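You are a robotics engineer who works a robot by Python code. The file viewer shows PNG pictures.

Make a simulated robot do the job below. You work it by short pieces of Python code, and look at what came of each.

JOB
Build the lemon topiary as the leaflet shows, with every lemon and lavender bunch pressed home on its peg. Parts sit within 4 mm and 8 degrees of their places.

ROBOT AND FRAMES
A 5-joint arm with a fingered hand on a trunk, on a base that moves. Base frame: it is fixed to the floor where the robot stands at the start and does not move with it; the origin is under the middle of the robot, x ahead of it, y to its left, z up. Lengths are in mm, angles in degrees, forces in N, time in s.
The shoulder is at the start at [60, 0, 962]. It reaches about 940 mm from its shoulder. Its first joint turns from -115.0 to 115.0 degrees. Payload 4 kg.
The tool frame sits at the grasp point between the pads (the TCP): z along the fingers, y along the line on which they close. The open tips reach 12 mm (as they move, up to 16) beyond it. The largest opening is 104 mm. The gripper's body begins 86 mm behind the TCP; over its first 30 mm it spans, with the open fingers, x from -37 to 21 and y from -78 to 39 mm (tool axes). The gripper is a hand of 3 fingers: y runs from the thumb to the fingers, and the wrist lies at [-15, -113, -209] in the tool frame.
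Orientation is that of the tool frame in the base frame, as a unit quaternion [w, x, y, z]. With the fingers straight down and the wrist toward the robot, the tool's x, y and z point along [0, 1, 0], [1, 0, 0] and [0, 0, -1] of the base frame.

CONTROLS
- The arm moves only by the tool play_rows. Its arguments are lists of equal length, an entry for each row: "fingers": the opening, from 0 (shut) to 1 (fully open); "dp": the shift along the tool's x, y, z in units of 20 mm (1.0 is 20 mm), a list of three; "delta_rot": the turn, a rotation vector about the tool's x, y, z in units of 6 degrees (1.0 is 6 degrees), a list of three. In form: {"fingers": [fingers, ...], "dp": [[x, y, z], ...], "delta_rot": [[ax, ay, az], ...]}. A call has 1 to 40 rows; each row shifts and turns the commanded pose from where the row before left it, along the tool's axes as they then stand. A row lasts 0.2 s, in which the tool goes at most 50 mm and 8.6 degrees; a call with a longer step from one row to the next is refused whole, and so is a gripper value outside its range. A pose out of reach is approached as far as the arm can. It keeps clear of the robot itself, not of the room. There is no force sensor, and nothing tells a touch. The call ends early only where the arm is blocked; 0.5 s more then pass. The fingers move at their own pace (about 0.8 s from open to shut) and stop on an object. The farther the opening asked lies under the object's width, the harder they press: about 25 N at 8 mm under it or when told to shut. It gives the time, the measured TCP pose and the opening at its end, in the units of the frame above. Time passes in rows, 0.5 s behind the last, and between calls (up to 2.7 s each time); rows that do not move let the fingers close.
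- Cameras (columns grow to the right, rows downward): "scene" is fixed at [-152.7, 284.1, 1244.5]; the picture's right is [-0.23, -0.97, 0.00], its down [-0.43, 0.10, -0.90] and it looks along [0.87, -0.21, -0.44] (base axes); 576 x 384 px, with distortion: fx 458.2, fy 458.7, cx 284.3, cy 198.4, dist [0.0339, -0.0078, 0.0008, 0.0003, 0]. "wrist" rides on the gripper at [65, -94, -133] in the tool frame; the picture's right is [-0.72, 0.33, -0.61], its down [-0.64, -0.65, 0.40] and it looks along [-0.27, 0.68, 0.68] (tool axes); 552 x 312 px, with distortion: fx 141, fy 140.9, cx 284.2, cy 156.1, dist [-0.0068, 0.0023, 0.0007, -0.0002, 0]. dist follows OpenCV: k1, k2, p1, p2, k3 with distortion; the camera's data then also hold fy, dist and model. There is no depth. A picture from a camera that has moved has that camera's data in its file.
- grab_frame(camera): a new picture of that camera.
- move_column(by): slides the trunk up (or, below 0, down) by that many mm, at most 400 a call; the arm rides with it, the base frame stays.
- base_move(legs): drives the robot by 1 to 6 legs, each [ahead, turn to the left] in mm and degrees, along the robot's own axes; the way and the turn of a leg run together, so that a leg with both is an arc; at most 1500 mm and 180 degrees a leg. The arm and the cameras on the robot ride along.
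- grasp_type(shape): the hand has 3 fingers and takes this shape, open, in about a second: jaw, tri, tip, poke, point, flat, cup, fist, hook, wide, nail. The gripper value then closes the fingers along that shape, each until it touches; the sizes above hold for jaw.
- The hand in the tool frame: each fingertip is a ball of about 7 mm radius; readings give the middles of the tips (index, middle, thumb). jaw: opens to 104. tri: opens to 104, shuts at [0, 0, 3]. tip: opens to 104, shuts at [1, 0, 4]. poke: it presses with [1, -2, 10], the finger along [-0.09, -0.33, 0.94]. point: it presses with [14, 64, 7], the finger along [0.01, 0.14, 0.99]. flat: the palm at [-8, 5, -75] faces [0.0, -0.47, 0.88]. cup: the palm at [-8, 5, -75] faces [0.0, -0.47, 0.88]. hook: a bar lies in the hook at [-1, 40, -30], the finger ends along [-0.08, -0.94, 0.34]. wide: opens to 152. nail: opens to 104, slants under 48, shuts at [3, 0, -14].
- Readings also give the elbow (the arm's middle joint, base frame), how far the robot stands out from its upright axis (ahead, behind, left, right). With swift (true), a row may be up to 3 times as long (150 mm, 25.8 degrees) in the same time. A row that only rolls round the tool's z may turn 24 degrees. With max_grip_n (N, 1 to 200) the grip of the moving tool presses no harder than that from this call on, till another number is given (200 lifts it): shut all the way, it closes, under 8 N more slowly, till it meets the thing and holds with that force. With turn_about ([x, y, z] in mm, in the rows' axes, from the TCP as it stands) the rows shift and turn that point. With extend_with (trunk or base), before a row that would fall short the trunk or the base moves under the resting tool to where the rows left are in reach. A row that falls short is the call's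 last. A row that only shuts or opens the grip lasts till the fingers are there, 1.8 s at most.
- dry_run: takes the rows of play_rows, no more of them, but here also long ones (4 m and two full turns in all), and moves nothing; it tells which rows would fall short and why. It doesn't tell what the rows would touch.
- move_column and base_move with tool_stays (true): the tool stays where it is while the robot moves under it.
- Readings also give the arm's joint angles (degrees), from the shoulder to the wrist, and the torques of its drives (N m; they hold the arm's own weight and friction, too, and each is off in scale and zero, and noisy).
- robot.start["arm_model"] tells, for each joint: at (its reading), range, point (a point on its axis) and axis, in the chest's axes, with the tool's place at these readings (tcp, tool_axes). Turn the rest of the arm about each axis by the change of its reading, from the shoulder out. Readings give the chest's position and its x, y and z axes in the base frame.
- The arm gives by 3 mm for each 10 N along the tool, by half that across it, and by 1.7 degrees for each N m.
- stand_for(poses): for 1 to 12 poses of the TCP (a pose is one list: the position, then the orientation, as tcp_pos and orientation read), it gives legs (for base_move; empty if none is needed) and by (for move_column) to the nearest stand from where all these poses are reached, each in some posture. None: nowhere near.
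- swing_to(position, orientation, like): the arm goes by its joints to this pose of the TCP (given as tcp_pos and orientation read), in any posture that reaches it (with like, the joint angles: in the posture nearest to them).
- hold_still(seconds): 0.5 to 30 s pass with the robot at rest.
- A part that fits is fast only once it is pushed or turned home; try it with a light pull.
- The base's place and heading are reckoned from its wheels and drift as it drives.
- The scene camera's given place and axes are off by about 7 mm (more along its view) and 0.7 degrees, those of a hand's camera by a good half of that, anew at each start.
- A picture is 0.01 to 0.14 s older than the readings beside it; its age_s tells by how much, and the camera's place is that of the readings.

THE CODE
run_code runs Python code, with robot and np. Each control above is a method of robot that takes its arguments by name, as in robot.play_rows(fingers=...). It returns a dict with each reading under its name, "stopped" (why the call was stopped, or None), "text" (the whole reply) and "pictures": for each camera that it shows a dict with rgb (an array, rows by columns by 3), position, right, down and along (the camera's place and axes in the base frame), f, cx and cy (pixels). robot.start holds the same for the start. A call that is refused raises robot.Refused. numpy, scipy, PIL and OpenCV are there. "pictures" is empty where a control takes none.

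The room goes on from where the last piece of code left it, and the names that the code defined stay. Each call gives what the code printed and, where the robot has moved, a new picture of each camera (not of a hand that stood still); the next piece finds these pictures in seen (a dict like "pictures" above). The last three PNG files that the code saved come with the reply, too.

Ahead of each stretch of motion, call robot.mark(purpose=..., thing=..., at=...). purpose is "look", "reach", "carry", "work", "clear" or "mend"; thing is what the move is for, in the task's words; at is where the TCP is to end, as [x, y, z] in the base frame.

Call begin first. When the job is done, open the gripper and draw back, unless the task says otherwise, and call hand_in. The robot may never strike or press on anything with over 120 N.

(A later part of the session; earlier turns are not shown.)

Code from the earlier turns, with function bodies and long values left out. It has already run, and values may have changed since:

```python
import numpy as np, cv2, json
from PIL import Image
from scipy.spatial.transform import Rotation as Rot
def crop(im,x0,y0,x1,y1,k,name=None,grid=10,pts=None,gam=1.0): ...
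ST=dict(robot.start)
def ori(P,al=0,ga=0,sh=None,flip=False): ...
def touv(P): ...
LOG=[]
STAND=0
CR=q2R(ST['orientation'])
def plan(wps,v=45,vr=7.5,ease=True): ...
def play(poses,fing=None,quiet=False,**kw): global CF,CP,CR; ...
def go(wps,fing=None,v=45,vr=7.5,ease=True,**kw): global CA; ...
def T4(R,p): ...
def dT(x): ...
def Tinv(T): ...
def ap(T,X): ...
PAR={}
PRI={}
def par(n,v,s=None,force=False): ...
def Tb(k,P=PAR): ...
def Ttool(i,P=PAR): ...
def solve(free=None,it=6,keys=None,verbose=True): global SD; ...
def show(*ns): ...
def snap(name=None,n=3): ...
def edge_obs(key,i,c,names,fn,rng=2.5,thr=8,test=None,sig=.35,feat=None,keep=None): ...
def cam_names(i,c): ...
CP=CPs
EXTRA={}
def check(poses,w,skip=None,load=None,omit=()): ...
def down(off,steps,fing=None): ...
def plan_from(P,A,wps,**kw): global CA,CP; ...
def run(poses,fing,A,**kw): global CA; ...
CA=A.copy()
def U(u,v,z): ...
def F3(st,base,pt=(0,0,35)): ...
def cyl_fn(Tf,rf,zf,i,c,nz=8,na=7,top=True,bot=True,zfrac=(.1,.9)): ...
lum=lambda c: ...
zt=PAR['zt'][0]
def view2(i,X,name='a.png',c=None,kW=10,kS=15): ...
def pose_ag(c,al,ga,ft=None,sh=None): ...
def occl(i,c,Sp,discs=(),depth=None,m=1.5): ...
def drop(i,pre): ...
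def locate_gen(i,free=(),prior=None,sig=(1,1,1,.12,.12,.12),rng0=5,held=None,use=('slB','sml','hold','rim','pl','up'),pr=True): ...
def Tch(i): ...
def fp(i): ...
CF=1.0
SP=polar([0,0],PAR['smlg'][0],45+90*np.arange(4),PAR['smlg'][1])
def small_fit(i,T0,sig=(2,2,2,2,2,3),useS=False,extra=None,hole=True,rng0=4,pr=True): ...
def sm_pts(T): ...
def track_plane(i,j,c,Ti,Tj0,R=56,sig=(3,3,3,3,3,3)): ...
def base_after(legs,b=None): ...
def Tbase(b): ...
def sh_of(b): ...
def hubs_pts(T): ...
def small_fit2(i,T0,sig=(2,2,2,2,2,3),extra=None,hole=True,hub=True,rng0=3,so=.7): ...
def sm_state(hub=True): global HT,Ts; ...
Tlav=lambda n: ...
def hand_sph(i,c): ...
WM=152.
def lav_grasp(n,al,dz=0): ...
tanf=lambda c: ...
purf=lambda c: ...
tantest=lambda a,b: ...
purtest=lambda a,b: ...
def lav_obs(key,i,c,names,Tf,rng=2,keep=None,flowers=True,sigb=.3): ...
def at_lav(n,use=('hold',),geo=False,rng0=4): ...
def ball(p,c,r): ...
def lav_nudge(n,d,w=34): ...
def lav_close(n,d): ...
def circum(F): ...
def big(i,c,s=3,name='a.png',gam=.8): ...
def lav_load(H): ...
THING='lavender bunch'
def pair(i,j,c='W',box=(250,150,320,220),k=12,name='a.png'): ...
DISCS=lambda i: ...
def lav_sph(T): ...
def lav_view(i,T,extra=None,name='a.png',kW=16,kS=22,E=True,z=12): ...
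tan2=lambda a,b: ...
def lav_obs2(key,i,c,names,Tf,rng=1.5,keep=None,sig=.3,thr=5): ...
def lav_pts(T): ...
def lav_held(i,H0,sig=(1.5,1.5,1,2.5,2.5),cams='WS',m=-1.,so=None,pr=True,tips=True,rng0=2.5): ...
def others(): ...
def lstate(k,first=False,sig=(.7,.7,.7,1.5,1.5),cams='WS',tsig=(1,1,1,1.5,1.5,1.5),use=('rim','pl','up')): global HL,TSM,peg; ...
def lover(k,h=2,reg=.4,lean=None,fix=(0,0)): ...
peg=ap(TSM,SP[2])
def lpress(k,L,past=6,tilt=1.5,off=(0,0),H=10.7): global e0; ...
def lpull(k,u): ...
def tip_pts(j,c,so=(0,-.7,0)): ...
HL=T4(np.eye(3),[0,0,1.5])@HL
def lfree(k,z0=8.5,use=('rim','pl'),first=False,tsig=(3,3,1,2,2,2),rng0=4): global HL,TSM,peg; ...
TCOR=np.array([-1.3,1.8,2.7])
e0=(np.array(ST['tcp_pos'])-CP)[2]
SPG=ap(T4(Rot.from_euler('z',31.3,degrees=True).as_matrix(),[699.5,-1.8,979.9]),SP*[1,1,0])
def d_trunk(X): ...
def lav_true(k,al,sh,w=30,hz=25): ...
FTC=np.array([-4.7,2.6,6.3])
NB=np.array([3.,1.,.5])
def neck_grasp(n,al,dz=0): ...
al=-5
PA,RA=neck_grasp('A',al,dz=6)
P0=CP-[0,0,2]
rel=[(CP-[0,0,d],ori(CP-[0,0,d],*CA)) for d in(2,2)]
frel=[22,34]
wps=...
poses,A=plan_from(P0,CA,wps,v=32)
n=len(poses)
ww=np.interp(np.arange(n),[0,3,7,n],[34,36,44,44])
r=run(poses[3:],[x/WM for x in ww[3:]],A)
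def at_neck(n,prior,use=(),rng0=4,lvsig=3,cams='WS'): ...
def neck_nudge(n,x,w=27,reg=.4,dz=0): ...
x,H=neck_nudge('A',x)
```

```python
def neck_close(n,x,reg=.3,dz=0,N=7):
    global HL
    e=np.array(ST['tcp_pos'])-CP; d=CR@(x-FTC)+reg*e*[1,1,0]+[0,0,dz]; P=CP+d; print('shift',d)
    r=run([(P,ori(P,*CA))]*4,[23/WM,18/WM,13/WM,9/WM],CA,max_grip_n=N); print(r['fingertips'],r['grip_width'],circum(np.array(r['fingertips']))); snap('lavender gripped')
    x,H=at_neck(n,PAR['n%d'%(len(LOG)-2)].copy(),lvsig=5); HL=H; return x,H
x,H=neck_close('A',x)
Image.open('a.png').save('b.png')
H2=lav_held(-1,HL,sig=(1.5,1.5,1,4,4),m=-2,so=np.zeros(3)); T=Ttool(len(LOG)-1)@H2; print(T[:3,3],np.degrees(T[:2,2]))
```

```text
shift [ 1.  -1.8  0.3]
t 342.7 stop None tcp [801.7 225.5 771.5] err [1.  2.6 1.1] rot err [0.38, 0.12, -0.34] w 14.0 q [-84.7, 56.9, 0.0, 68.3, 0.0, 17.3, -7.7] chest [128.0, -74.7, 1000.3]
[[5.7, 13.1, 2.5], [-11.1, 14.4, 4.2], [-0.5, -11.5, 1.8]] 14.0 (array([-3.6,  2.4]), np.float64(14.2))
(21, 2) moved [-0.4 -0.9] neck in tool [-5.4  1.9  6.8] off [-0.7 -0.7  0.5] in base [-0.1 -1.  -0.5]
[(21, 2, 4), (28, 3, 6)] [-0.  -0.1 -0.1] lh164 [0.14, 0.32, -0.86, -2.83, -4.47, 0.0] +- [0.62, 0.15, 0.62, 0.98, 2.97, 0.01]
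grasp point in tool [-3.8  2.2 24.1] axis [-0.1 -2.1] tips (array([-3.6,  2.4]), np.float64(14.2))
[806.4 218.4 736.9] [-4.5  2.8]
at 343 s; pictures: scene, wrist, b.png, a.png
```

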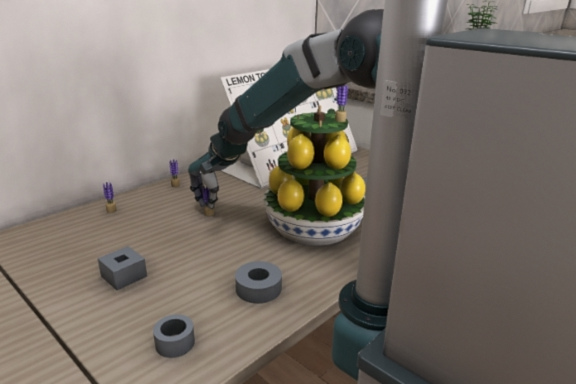

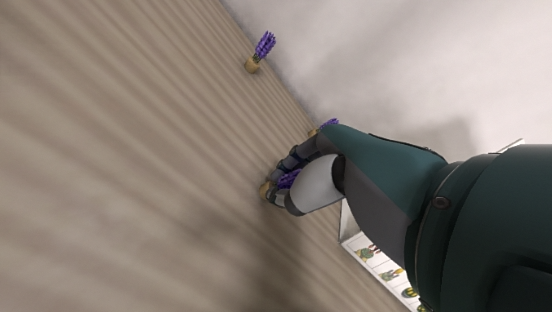

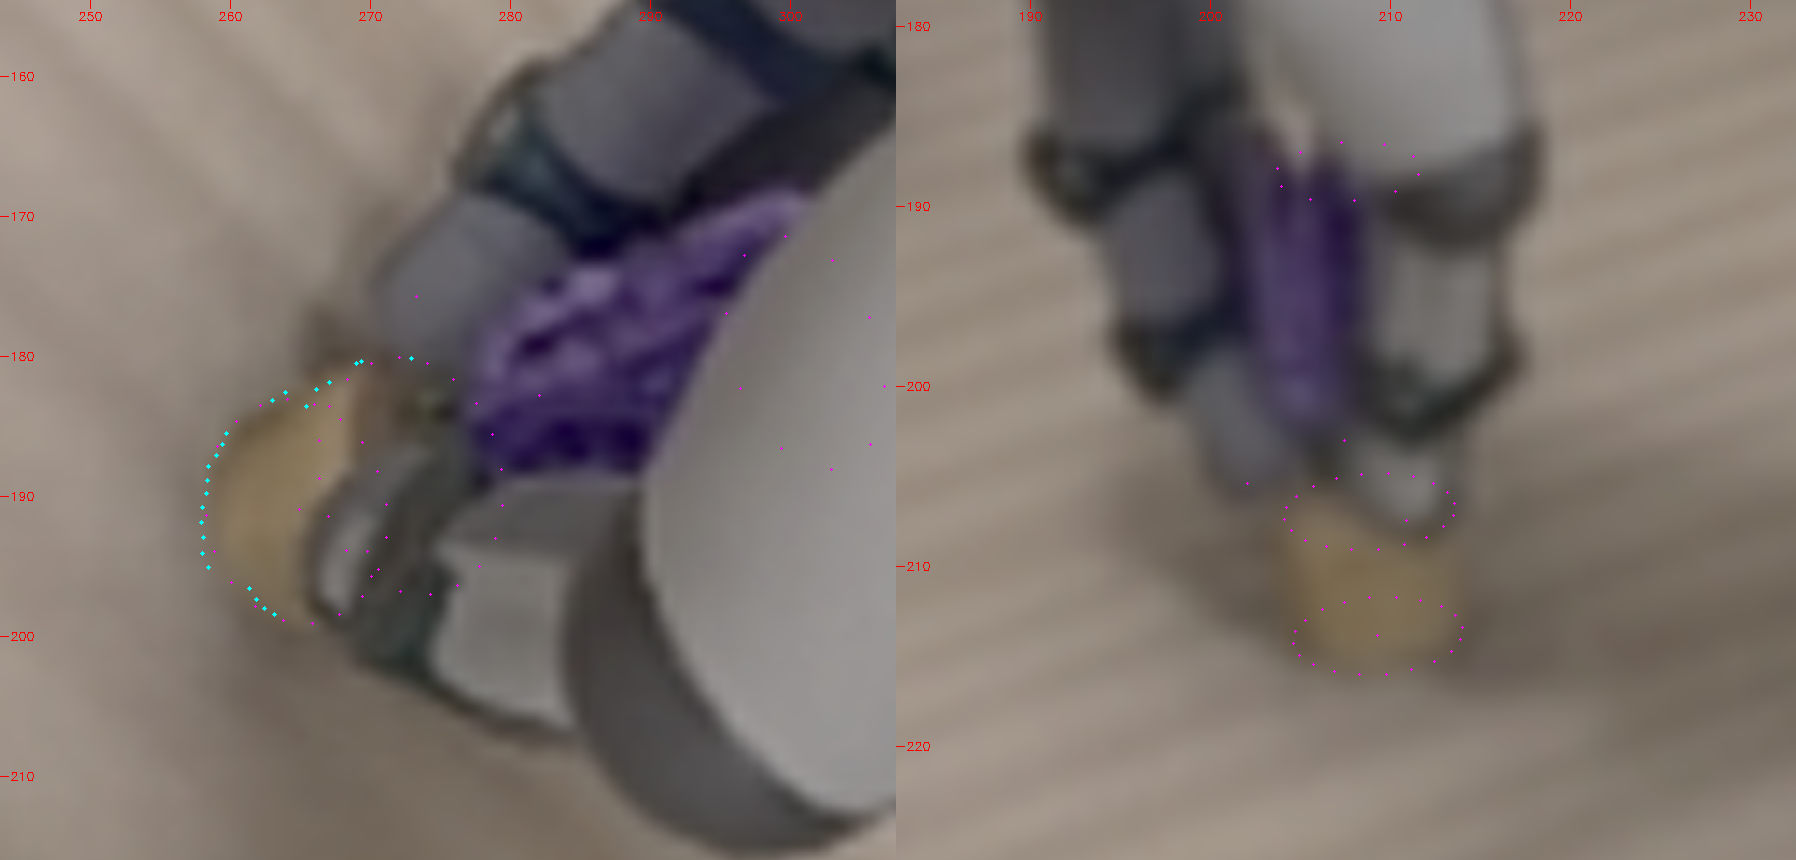

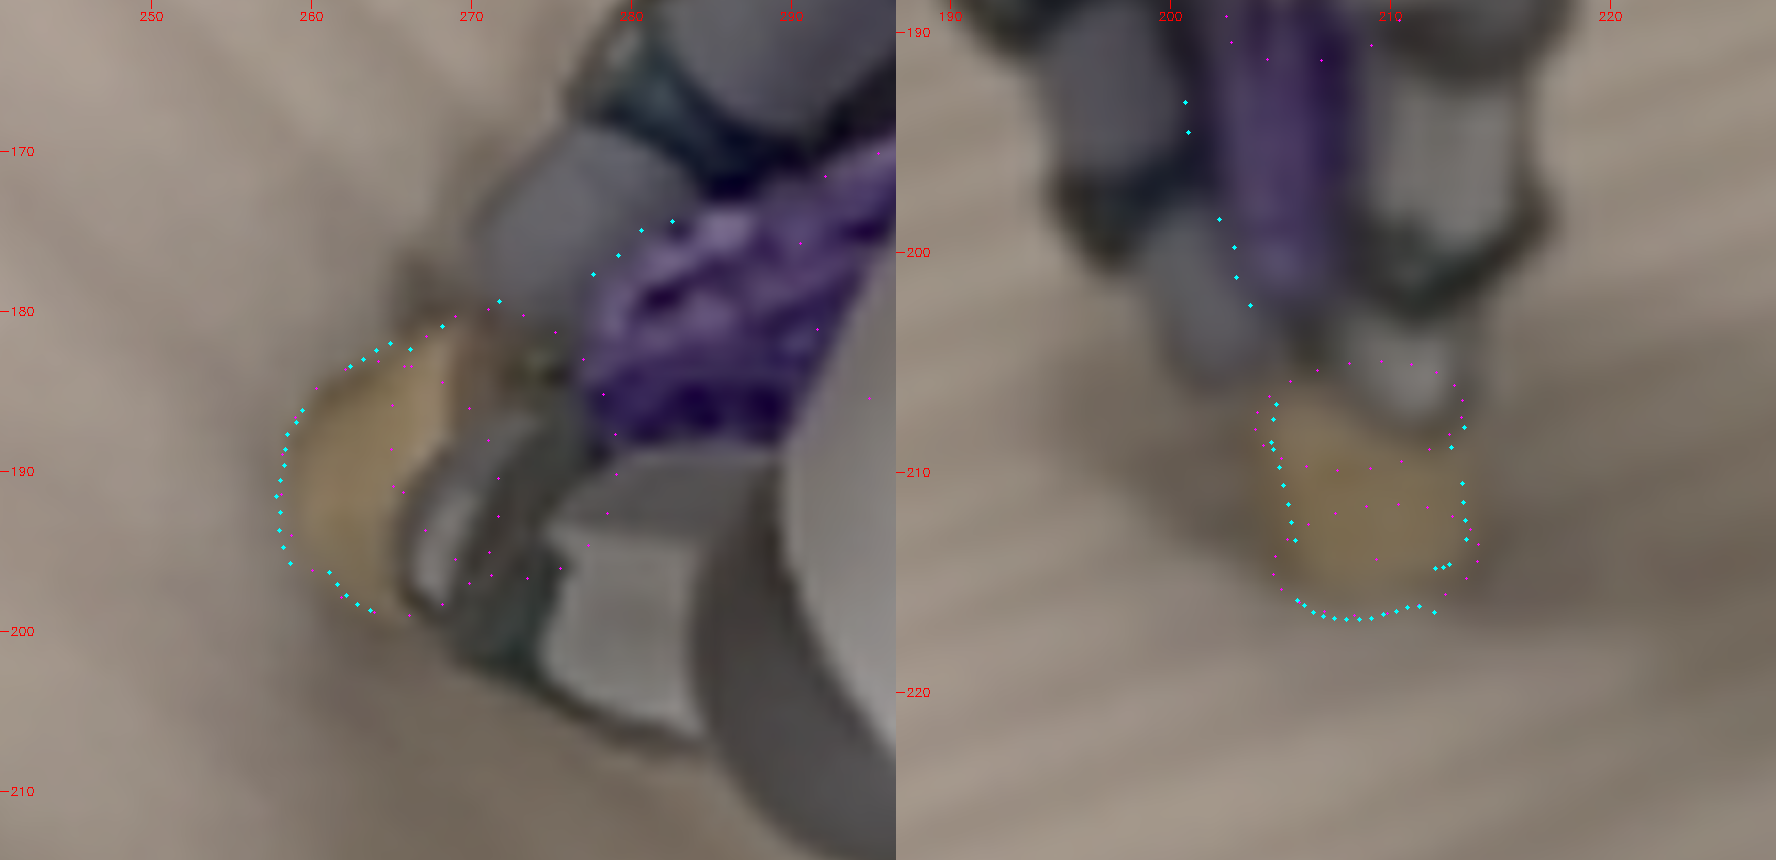

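```python
HL=H2.copy(); EXTRA.pop('lavA',None)
k=1; NS=np.array([4.2,1.1,-.4])   # camera-fitted tool offset seen at the stack
def hover_pose(k,al,ga=0,h=9,sh=None):
    P,R=pose_ag(SPG[k]+[0,0,10.7+h],al,ga,ft=HL[:3,3]+NS,sh=sh); return (P,al,ga)
w=hover_pose(1,-2); print(w,touv(ap(Tb(STAND),w[0])[:2]))
wps=[(CP+[0,0,15],*CA),(CP+[0,0,70],*CA),(U(730,-235,960),-3,0),(U(620,-275,1058),-2,0),(w[0]+[0,0,28],-2,0),w]
poses,_=plan(wps,v=32); print(len(poses),check(poses,12,load=lav_load(HL)))
for j in range(1,len(poses)): print(j,touv(ap(Tb(STAND),poses[j][0])[:2]).round(),poses[j][0][2].round(),check(poses[j-1:j+1],12,load=lav_load(HL)))
```

```text
(array([ 657.5,   12.1, 1033.8]), -2, 0) [ 560.1 -339.3]
17 {'trunk': 24, '*trunk': 20, 'table': 36, '*table': 7, '*upper': 39, '*sl2': 54, 'top': 42, '*top': 12, 'on2': 27, '*on2': 33}
1 [ 794. -238.] 816.0 {'table': 36, '*table': 7}
2 [ 794. -238.] 847.0 {'*table': 37}
3 [ 786. -237.] 876.0 {}
4 [ 772. -236.] 903.0 {}
5 [ 754. -235.] 928.0 {}
6 [ 736. -235.] 952.0 {}
7 [ 718. -237.] 976.0 {}
8 [ 698. -240.] 999.0 {}
9 [ 677. -246.] 1021.0 {}
10 [ 655. -254.] 1040.0 {}
11 [ 632. -267.] 1055.0 {'*top': 56}
12 [ 609. -286.] 1059.0 {'*top': 44}
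13 [ 588. -308.] 1060.0 {'trunk': 57, '*trunk': 47, '*upper': 56, '*top': 39}
14 [ 568. -331.] 1061.0 {'trunk': 46, '*trunk': 33, '*upper': 56, '*top': 39, 'on2': 40, '*on2': 42}
15 [ 560. -339.] 1043.0 {'trunk': 31, '*trunk': 23, '*upper': 47, 'top': 51, '*top': 21, 'on2': 27, '*on2': 33}
16 [ 560. -339.] 1034.0 {'trunk': 24, '*trunk': 20, '*upper': 39, '*sl2': 54, 'top': 42, '*top': 12, 'on2': 27, '*on2': 33}
at 343 s; pictures: none, as the robot has not moved
```

```python
robot.mark(purpose='carry',thing=THING,at=(w[0]-[0,0,19.7]).round(1).tolist())
r=go(wps,v=32); print(r['fingertips'],circum(np.array(r['fingertips']))); base=np.array(r['joint torques']); snap('lavender A over peg')
TSM=T4(Rot.from_euler('z',31.3,degrees=True).as_matrix(),[699.5,-1.8,979.9])
L=lstate(1,first=True,sig=(2,2,2,4,4),tsig=(2,2,1,1.5,1.5,2))
```

```text
t 346.6 stop None tcp [ 656.    12.7 1032.4] err [-1.5  0.6 -1.4] rot err [0.29, -0.08, -0.36] w 12.3 q [-70.9, 3.3, 0.0, 108.2, 0.0, 31.3, -2.8] chest [128.0, -74.8, 1000.3]
[[6.6, 10.5, 2.9], [-10.4, 13.7, 2.8], [0.5, -10.4, 1.9]] (array([-3.8,  2.2]), np.float64(13.3))
Traceback (most recent call last):
  File "code307", line 3, in <module>
    r=go(wps,v=32); print(r['fingertips'],circum(np.array(r['fingertips']))); base=np.array(r['joint torques']); snap('lavender A over peg')
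                                                                                                                 ~~~~^^^^^^^^^^^^^^^^^^^^^^^
  File "code20", line 4, in snap
    d=_snap(name,n); cam_names(len(LOG)-1,'W'); return d
                     ~~~~~~~~~^^^^^^^^^^^^^^^^
  File "code40", line 6, in cam_names
    par('n%d'%i,np.zeros(6),NS); k=LOG[i]['stand']
    ~~~^^^^^^^^^^^^^^^^^^^^^^^^
  File "code15", line 18, in par
    PAR[n]=np.array(v,float).ravel().copy(); PRI[n]=(PAR[n].copy(),np.ones(PAR[n].size)*(1e3 if s is None else np.array(s,float)))
                                                                   ~~~~~~~~~~~~~~~~~~~~^^~~~~~~~~~~~~~~~~~~~~~~~~~~~~~~~~~~~~~~~~
ValueError: operands could not be broadcast together with shapes (6,) (3,)
at 347 s; pictures: scene, wrist
```

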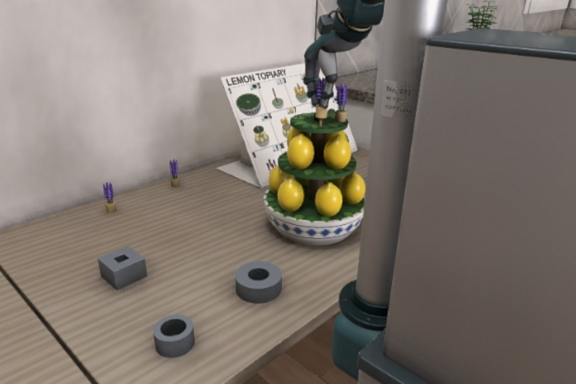

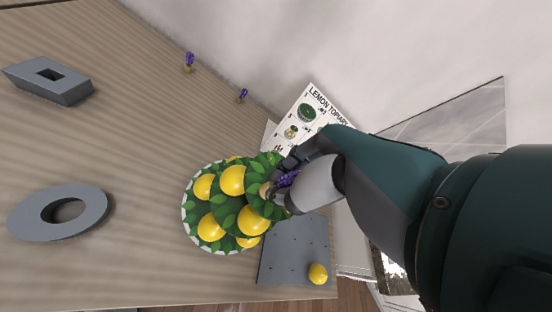

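```python
NSK=NS.copy(); NS=PRI['n150'][1].copy(); print(NS,len(LOG)); PAR.pop('n%d'%(len(LOG)-1),None); cam_names(len(LOG)-1,'W')
def hover_pose(k,al,ga=0,h=9,sh=None):
    P,R=pose_ag(SPG[k]+[0,0,10.7+h],al,ga,ft=HL[:3,3]+NSK,sh=sh); return (P,al,ga)
TSM=T4(Rot.from_euler('z',31.3,degrees=True).as_matrix(),[699.5,-1.8,979.9])
L=lstate(1,first=True,sig=(2,2,2,4,4),tsig=(2,2,1,1.5,1.5,2))
Image.open('a.png').save('b.png')
i=len(LOG)-1; view2(i,np.vstack([sm_pts(TSM),lav_pts(Ttool(i)@HL)]),c=ap(TSM,[0,0,10]),kW=9,kS=11)
```

```text
[0.8 0.8 0.6 0.1 0.1 0.1] 166
{'rim': 30, 'pl': [0, 34, 0, 8, 37, 23], 'up': [35, 0, 0, 40]} n165 [4.84, 2.83, -0.26, 0.51, -0.43, -0.09] +- [0.44, 0.47, 0.47, 0.14, 0.13, 0.12]
(47, 0) 63 0 [(0, 7, [0.0, 0.0])] [-0.2 -1.6  0.1] ts165 [0.32, -0.23, -0.07, -0.3, -0.02, -0.4] +- [0.22, 0.22, 0.46, 0.28, 0.16, 1.06]
[(19, 0, 6), (20, 6, 6)] [-0.4 -2.2 -0.1] lh165 [1.89, -0.63, -2.82, -0.95, -5.23, -0.0] +- [0.61, 0.14, 0.61, 0.73, 2.77, 0.01]
grasp point in tool [-5.3  3.5 26.9] axis [ 3.6 -5.9] tips (array([-3.8,  2.2]), np.float64(13.3))
HOLE - PEG [ 2.7 -0.9  4.8] in tier [ 1.9 -2.2  4.8] lean [-6.8  4. ] tier {'top': array([699.9,  -1.8, 979.8]), 'lean': array([-0.2,  0.2]), 'yaw': 30.9} peg [658.9   8.5 990.4] F [0. 0. 0.]
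at 347 s; pictures: b.png, a.png
```

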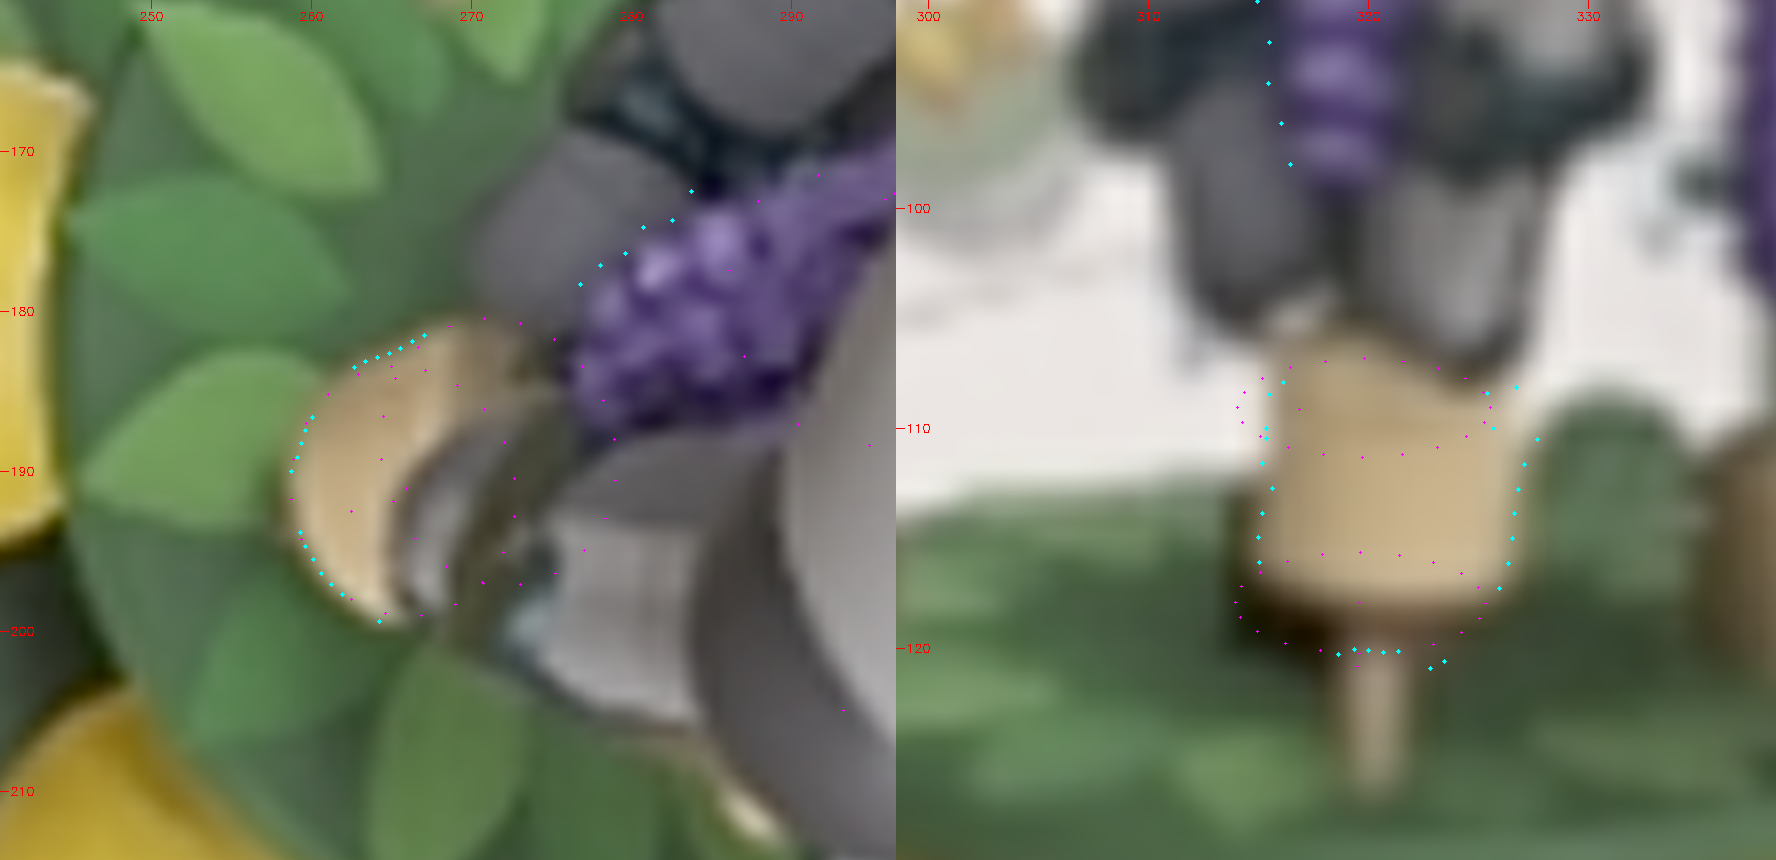

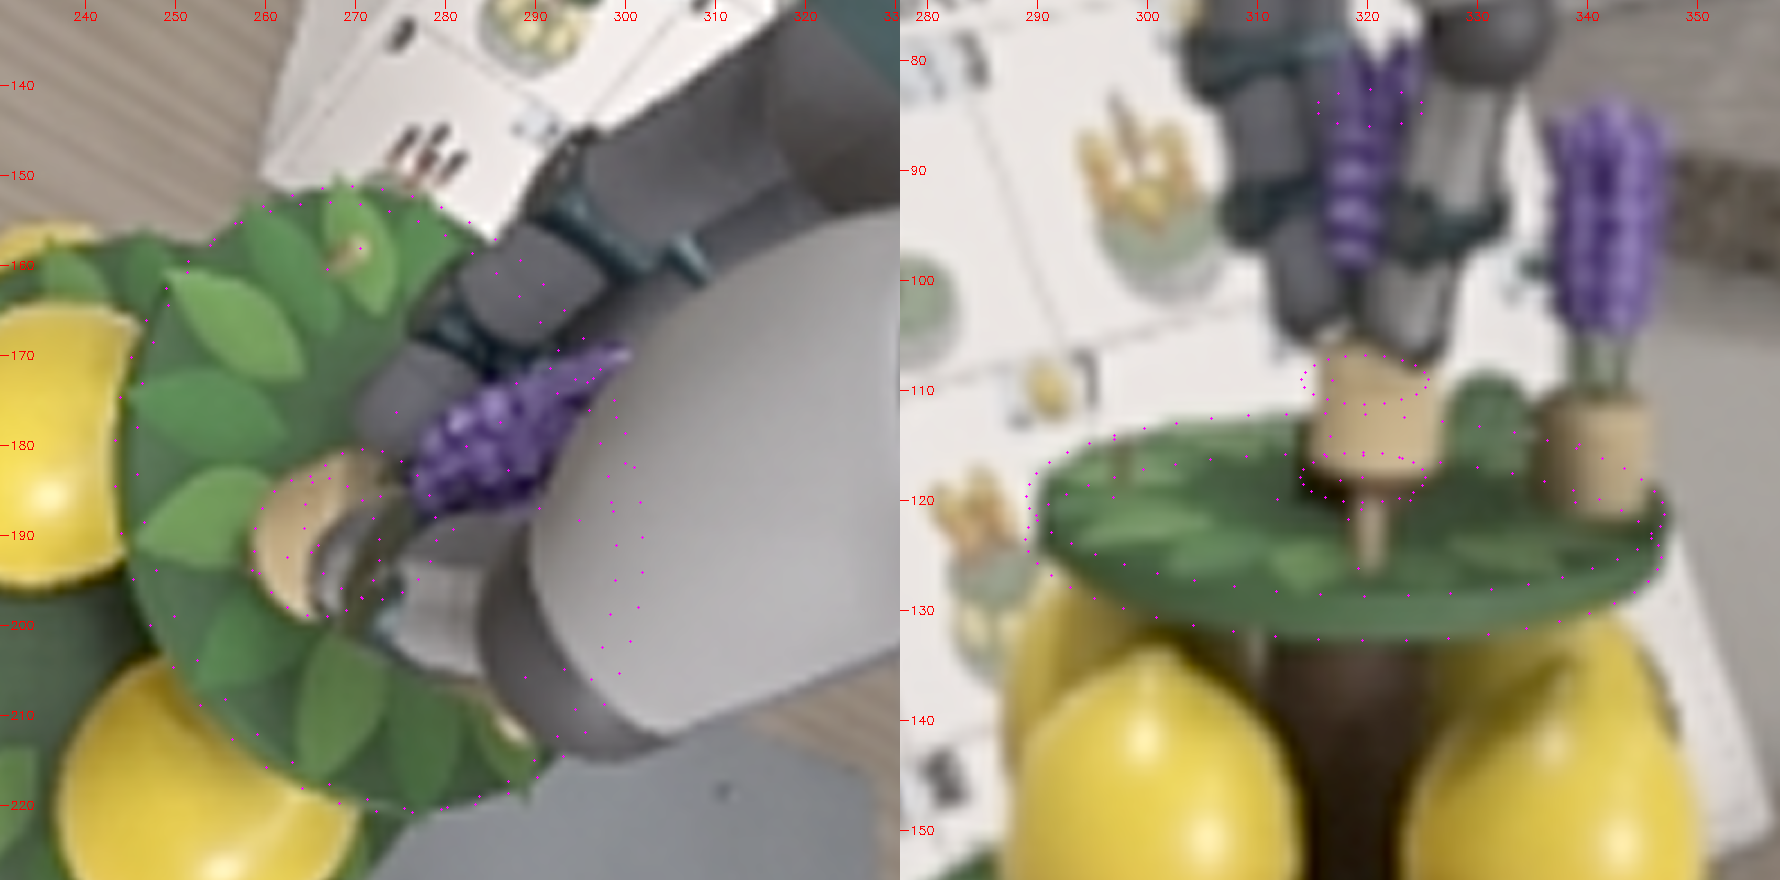

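```python
tan2=lambda a,b:a[0]>a[1]>a[2] and tanf(a)>45 and lum(a)>65 and (tanf(b)<tanf(a)-15 or lum(b)<.6*lum(a))
pur2=lambda c:2*(c[...,2]-c[...,1])
def lav_held(i,H0,sig=(1.5,1.5,1,2.5,2.5),cams='WS',m=-1.,so=None,pr=True,rng0=2.5,hz=22):
    """H: bunch's bottom frame in the tool; turned about the grip height"""
    i=i%len(LOG); n='lh%d'%i; par(n,np.zeros(6),list(sig)+[.01],force=True); G=T4(np.eye(3),[0,0,hz]); so=PAR['so'].copy() if so is None else so
    par('so2',so,[.35]*3,force=True); Tt=Ttool(i)
    Hf=lambda P:H0@G@dT(P[n])@Tinv(G); Tf={'W':lambda P:Tt@Hf(P),'S':lambda P:T4(np.eye(3),P['so2'])@Tt@Hf(P)}
    for it in range(4):
        o=[]
        for c in cams:
            kp=occl(i,c,np.vstack([hand_sph(i,c)]+others()),m=m); nm=[n]+(['so2'] if c=='S' else []); rg=(rng0 if c=='W' else 1.6) if it==0 else 1.2
            o.append(lav_obs2('lh',i,c,nm,Tf[c],rng=rg,keep=kp,sig=.35)+(edge_obs('lhf',i,c,nm,cyl_fn(Tf[c],lambda P:9.5,lambda P:(36,58),i,c,nz=8,top=False,bot=False,zfrac=(0,1)),rng=rg+1,thr=6,test=purtest,feat=pur2,sig=2.,keep=kp),))
        solve([n,'so2'],verbose=False)
    H=Hf(PAR)
    if pr: print(o,PAR['so2'],end=' '); show(n); print('neck in tool',ap(H,[0,0,27]),'axis',np.degrees(H[:2,2]),'tips',circum(np.array(LOG[i]['st']['fingertips'])))
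    lav_view(i,T4(np.eye(3),[0,0,0])@Tt@H,ap(TSM,SP)); drop(i,'lh'); return H
def Hneck(p=(-5.1,3.6,6.5),ax=(0,0)):
    R=Rot.from_euler('xyz',[180,0,0],degrees=True).as_matrix(); z=np.array([np.sin(np.radians(ax[0])),np.sin(np.radians(ax[1])),-1.]); z/=np.linalg.norm(z)
    x=np.array([1.,0,0]); x-=z*(x@z); x/=np.linalg.norm(x); R=np.c_[x,np.cross(z,x),z]; return T4(R,np.array(p)-27*z)
HL=lav_held(i,Hneck(),sig=(1.2,1.2,1.5,4,4),m=-2)
T=Ttool(i)@HL; print(T[:3,3]-peg,np.degrees(T[:2,2]))
```

```text
[(24, 0, 5), (31, 5, 5)] [-0.4 -2.1  0.1] lh165 [-0.0, 0.58, -0.16, 3.04, -2.33, 0.0] +- [0.43, 0.56, 0.5, 1.55, 1.29, 0.01]
neck in tool [-5.3  3.3  6.7] axis [-2.3  3. ] tips (array([-3.8,  2.2]), np.float64(13.3))
[-0.4  0.2  8.5] [3.4 0.7]
at 347 s; pictures: a.png
```

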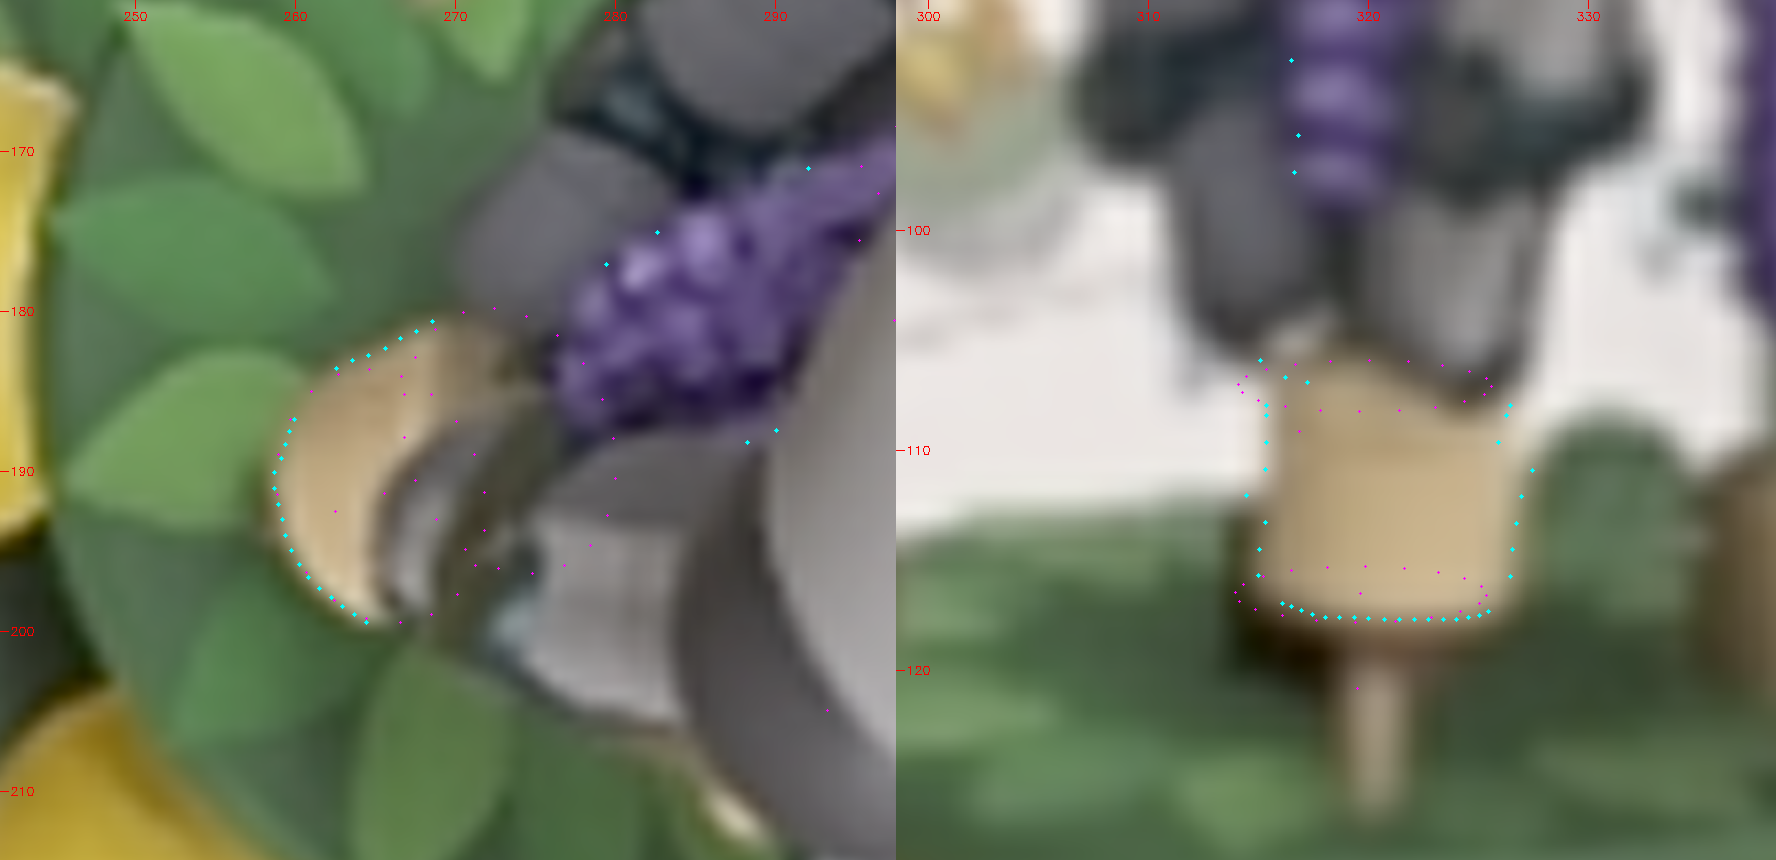

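```python
down((-.1,0),[3.5,7,10.5,14]); snap('entered'); L=lstate(1)
```

```text
t 347.8 stop None tcp [ 657.1   12.9 1019. ] err [-0.3  0.8 -0.8] rot err [0.36, 0.01, -0.37] w 12.3 q [-70.9, 4.1, 0.0, 109.5, 0.0, 29.2, -2.8] chest [127.9, -74.8, 1000.3]
{'rim': 32, 'pl': [0, 34, 0, 6, 37, 23], 'up': [36, 0, 0, 40]} n166 [4.2, 3.24, -1.04, 0.54, -0.49, -0.11] +- [0.24, 0.24, 0.39, 0.07, 0.07, 0.07]
(46, 0) 61 0 [] [-0.2 -1.6  0.2] ts166 [0.14, -0.03, -0.17, 0.02, 0.04, 0.0] +- [0.22, 0.22, 0.46, 0.3, 0.16, 1.5]
[(24, 0, 4), (31, 5, 6)] [-0.4 -2.3  0.3] lh166 [-0.17, 0.24, 0.22, -0.31, -0.53, -0.0] +- [0.3, 0.37, 0.37, 1.01, 0.9, 0.01]
neck in tool [-5.5  3.   6.4] axis [-2.9  2.7] tips (array([-3.8,  2.2]), np.float64(13.3))
HOLE - PEG [ 0.4  0.5 -3.3] in tier [ 0.6  0.2 -3.3] lean [3.2 0.1] tier {'top': array([700. ,  -1.8, 979.7]), 'lean': array([-0.1,  0.3]), 'yaw': 30.9} peg [659.1   8.5 990.2] F [-1.2 -0.2  1.2]
at 348 s; pictures: scene, wrist, a.png
```

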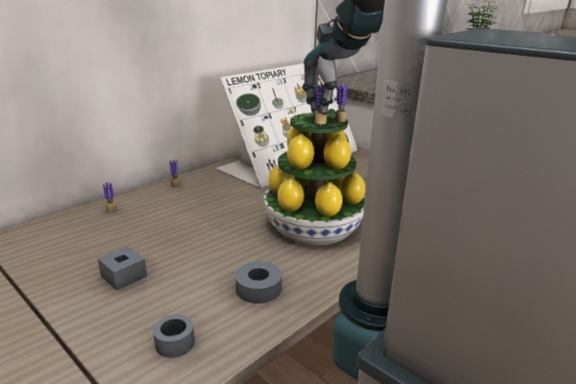

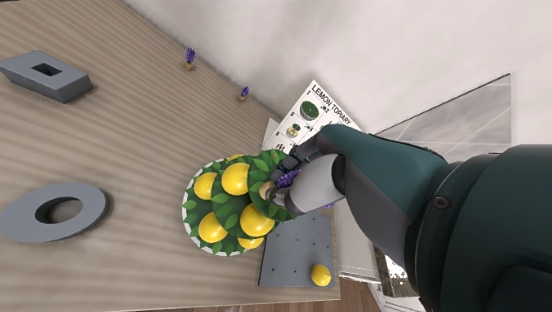

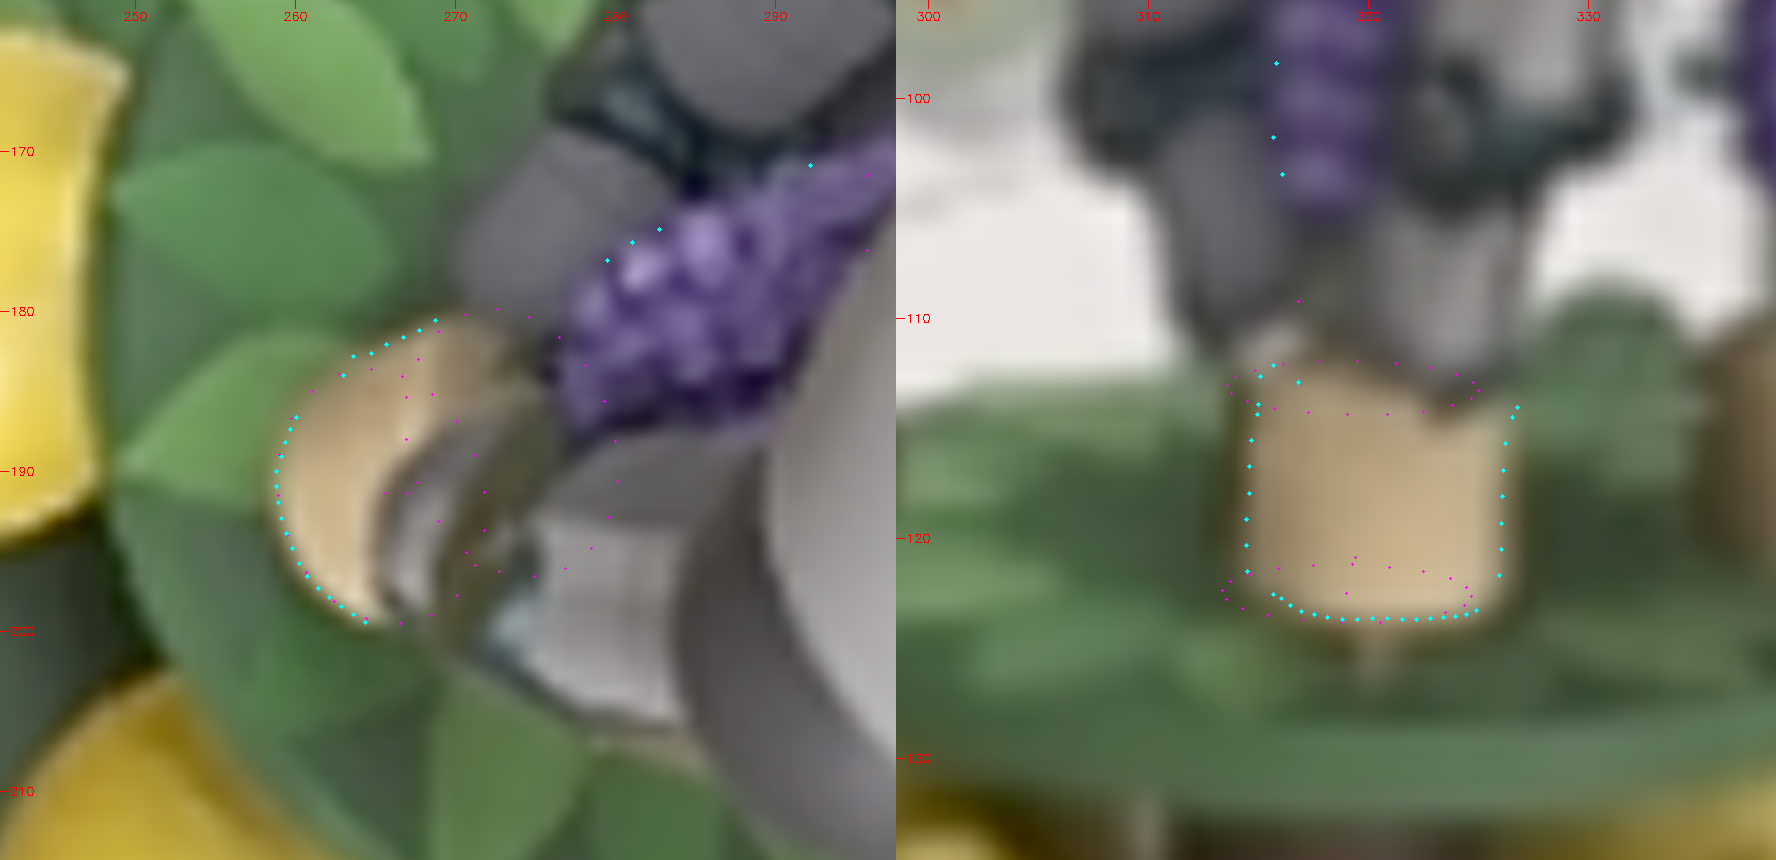

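```python
def npress(k,L,off=(0,0),give=6):
    global e0,TSM
    D=11+L[2]+(HL[2,3]-29.5)+1.6+give; e0=(np.array(ST['tcp_pos'])-CP)[2]; print('D',D)
    robot.mark(purpose='work',thing=THING,at=(CP-[0,0,11+L[2]+3]).round(1).tolist())
    P0=CP.copy(); o=np.array([off[0],off[1],0.]); poses=[(P0+o-[0,0,d],ori(P0+o-[0,0,d],*CA)) for d in D*np.array([.25,.48,.66,.8,.91,1])]
    r=play(poses,CF,max_grip_n=8); snap('pressed'); print('give',round((np.array(r['tcp_pos'])-CP)[2]-e0,1),r['fingertips'],'F',F3(ST,base,(0,0,5))[0])
    d=SP[k][:2]/42.2; TSM=TSM@dT(np.array([1.5*d[0],1.5*d[1],.5,-2*d[1],2*d[0],0]))
    return lfree(k,z0=10.,tsig=(2,2,1,2,2,1.5),rng0=3)
def npull(k,u=12):
    global TSM
    r=down([0,0],[-u*.4,-u*.75,-u]); snap('pulled'); print('give',round((np.array(r['tcp_pos'])-CP)[2]-e0,1),r['fingertips'],'F',F3(ST,base,(0,0,5))[0])
    d=SP[k][:2]/42.2; TSM=TSM@dT(np.array([-1.5*d[0],-1.5*d[1],0,2.5*d[1],-2.5*d[0],0]))
    L=lfree(k,z0=9.8,tsig=(2,2,2,2.5,2.5,1.5),rng0=4); print('tier at the peg',ap(TSM,SP[k]*[1,1,0])); return L
L=npress(1,L,off=(-.3,-.3))
```

```text
D 19.14727144709184
t 349.3 stop None tcp [ 657.9   14.  1007.5] err [0.8 2.2 6.9] rot err [0.46, -0.63, -0.34] w 13.1 q [-71.0, 4.7, 0.0, 111.0, 0.0, 26.6, -2.7] chest [127.3, -73.3, 1001.4]
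give 7.6 [[6.1, 8.8, 3.1], [-11.3, 12.8, 2.5], [1.0, -11.4, 2.3]] F [ 0.3  0.2 11.7]
{'rim': 27, 'pl': [0, 35, 0, 8, 37, 23]} n167 [4.13, 1.31, 0.17, 0.53, -0.47, -0.17] +- [0.27, 0.27, 0.46, 0.08, 0.08, 0.07]
(44, 0) 60 0 [(0, 7, [-0.1, -0.2])] [-0.3 -1.6  0. ] ts167 [0.75, -0.86, 0.56, -0.95, -0.12, 0.46] +- [0.24, 0.22, 0.49, 0.29, 0.18, 0.94]
[(18, 0, 4), (27, 4, 8)] [-0.3 -1.8  0. ] lh167 [0.2, -0.17, -0.11, 0.22, 0.6, -0.0] +- [0.47, 0.51, 0.5, 1.43, 1.33, 0.01]
neck in tool [-5.5  1.   2.1] axis [0.3 0.3] tips (array([-4.9,  0.8]), np.float64(13.6))
in tier [ -0.3  -0.2 -10.4] lean [-0.6  2.4] {'top': array([699.6,  -1.8, 980.8]), 'lean': array([-2.7,  1.5]), 'yaw': 31.4}
at 349 s; pictures: scene, wrist, a.png
```

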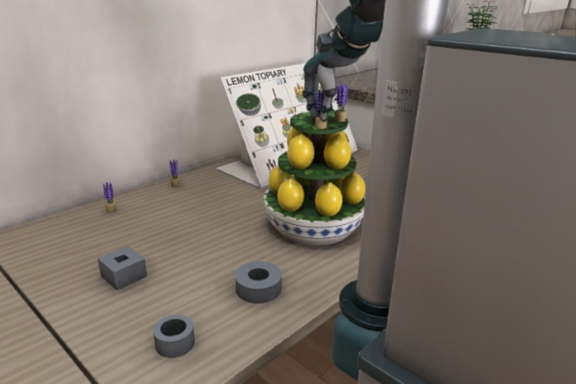

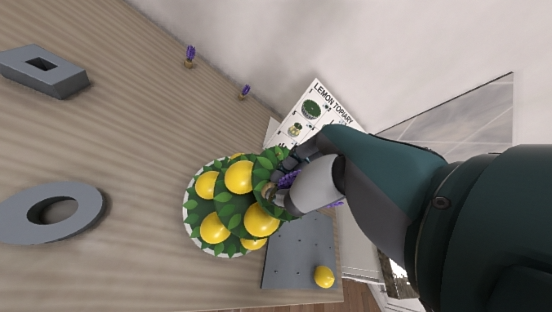

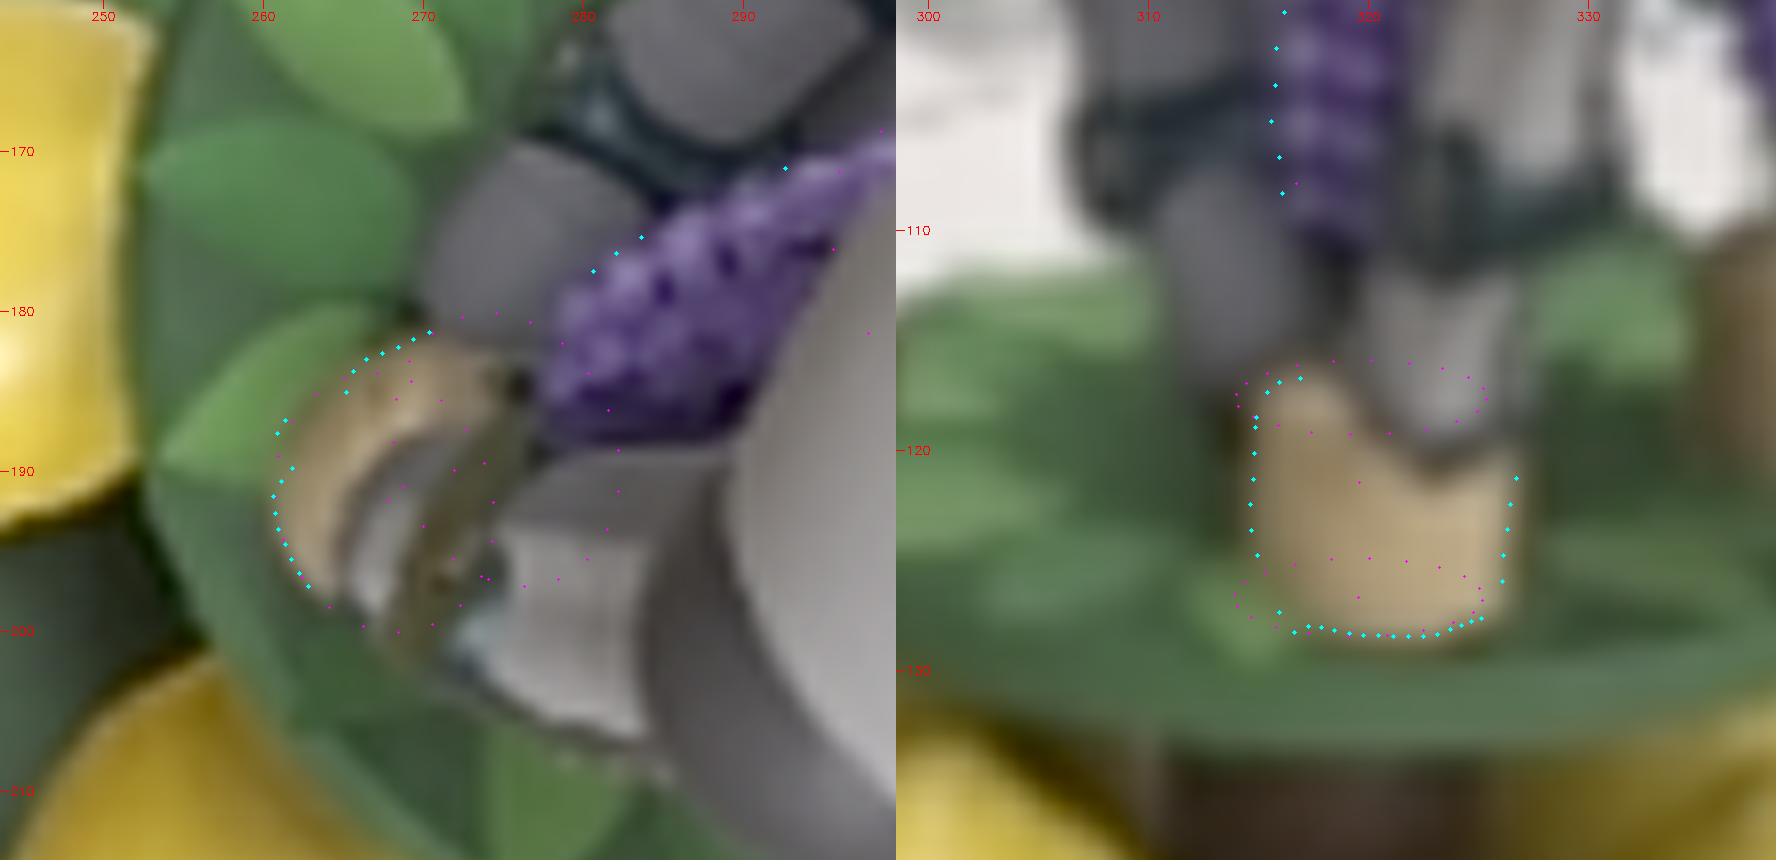

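```python
L=npull(1,14)
pair(-2,-1,'S',(285,80,355,150),12,'b.png')
```

```text
t 350.4 stop None tcp [ 657.5   12.8 1014.6] err [ 0.4  1.  -0. ] rot err [0.38, -0.15, -0.17] w 12.4 q [-71.0, 4.3, 0.0, 110.1, 0.0, 28.4, -2.7] chest [129.4, -74.2, 1000.2]
give 0.7 [[5.1, 11.0, 3.1], [-11.3, 14.7, 3.8], [0.8, -10.8, 2.0]] F [ 0.5 -1.3 -0.8]
{'rim': 29, 'pl': [0, 34, 0, 7, 37, 23]} n168 [4.6, 1.9, 0.21, 0.49, -0.44, -0.21] +- [0.28, 0.28, 0.46, 0.08, 0.08, 0.07]
(44, 0) 59 0 [] [-0.  -1.5  0.5] ts168 [-0.73, 0.22, 1.33, 1.54, 0.96, 0.01] +- [0.28, 0.24, 0.55, 0.31, 0.17, 1.5]
[(19, 0, 5), (29, 4, 5)] [-0.2 -1.9  0.5] lh168 [-0.08, 0.21, 0.07, -0.7, -0.09, -0.0] +- [0.46, 0.51, 0.48, 1.44, 1.32, 0.01]
neck in tool [-5.9  2.2  3.7] axis [0.2 1. ] tips (array([-5.6,  1.8]), np.float64(14.1))
in tier [-0.2 -0.4 -9.9] lean [0.5 2.5] {'top': array([700.4,  -2.3, 982.2]), 'lean': array([1.4, 0.1]), 'yaw': 31.3}
tier at the peg [659.4   7.7 983.1]
at 350 s; pictures: scene, wrist, a.png, b.png
```

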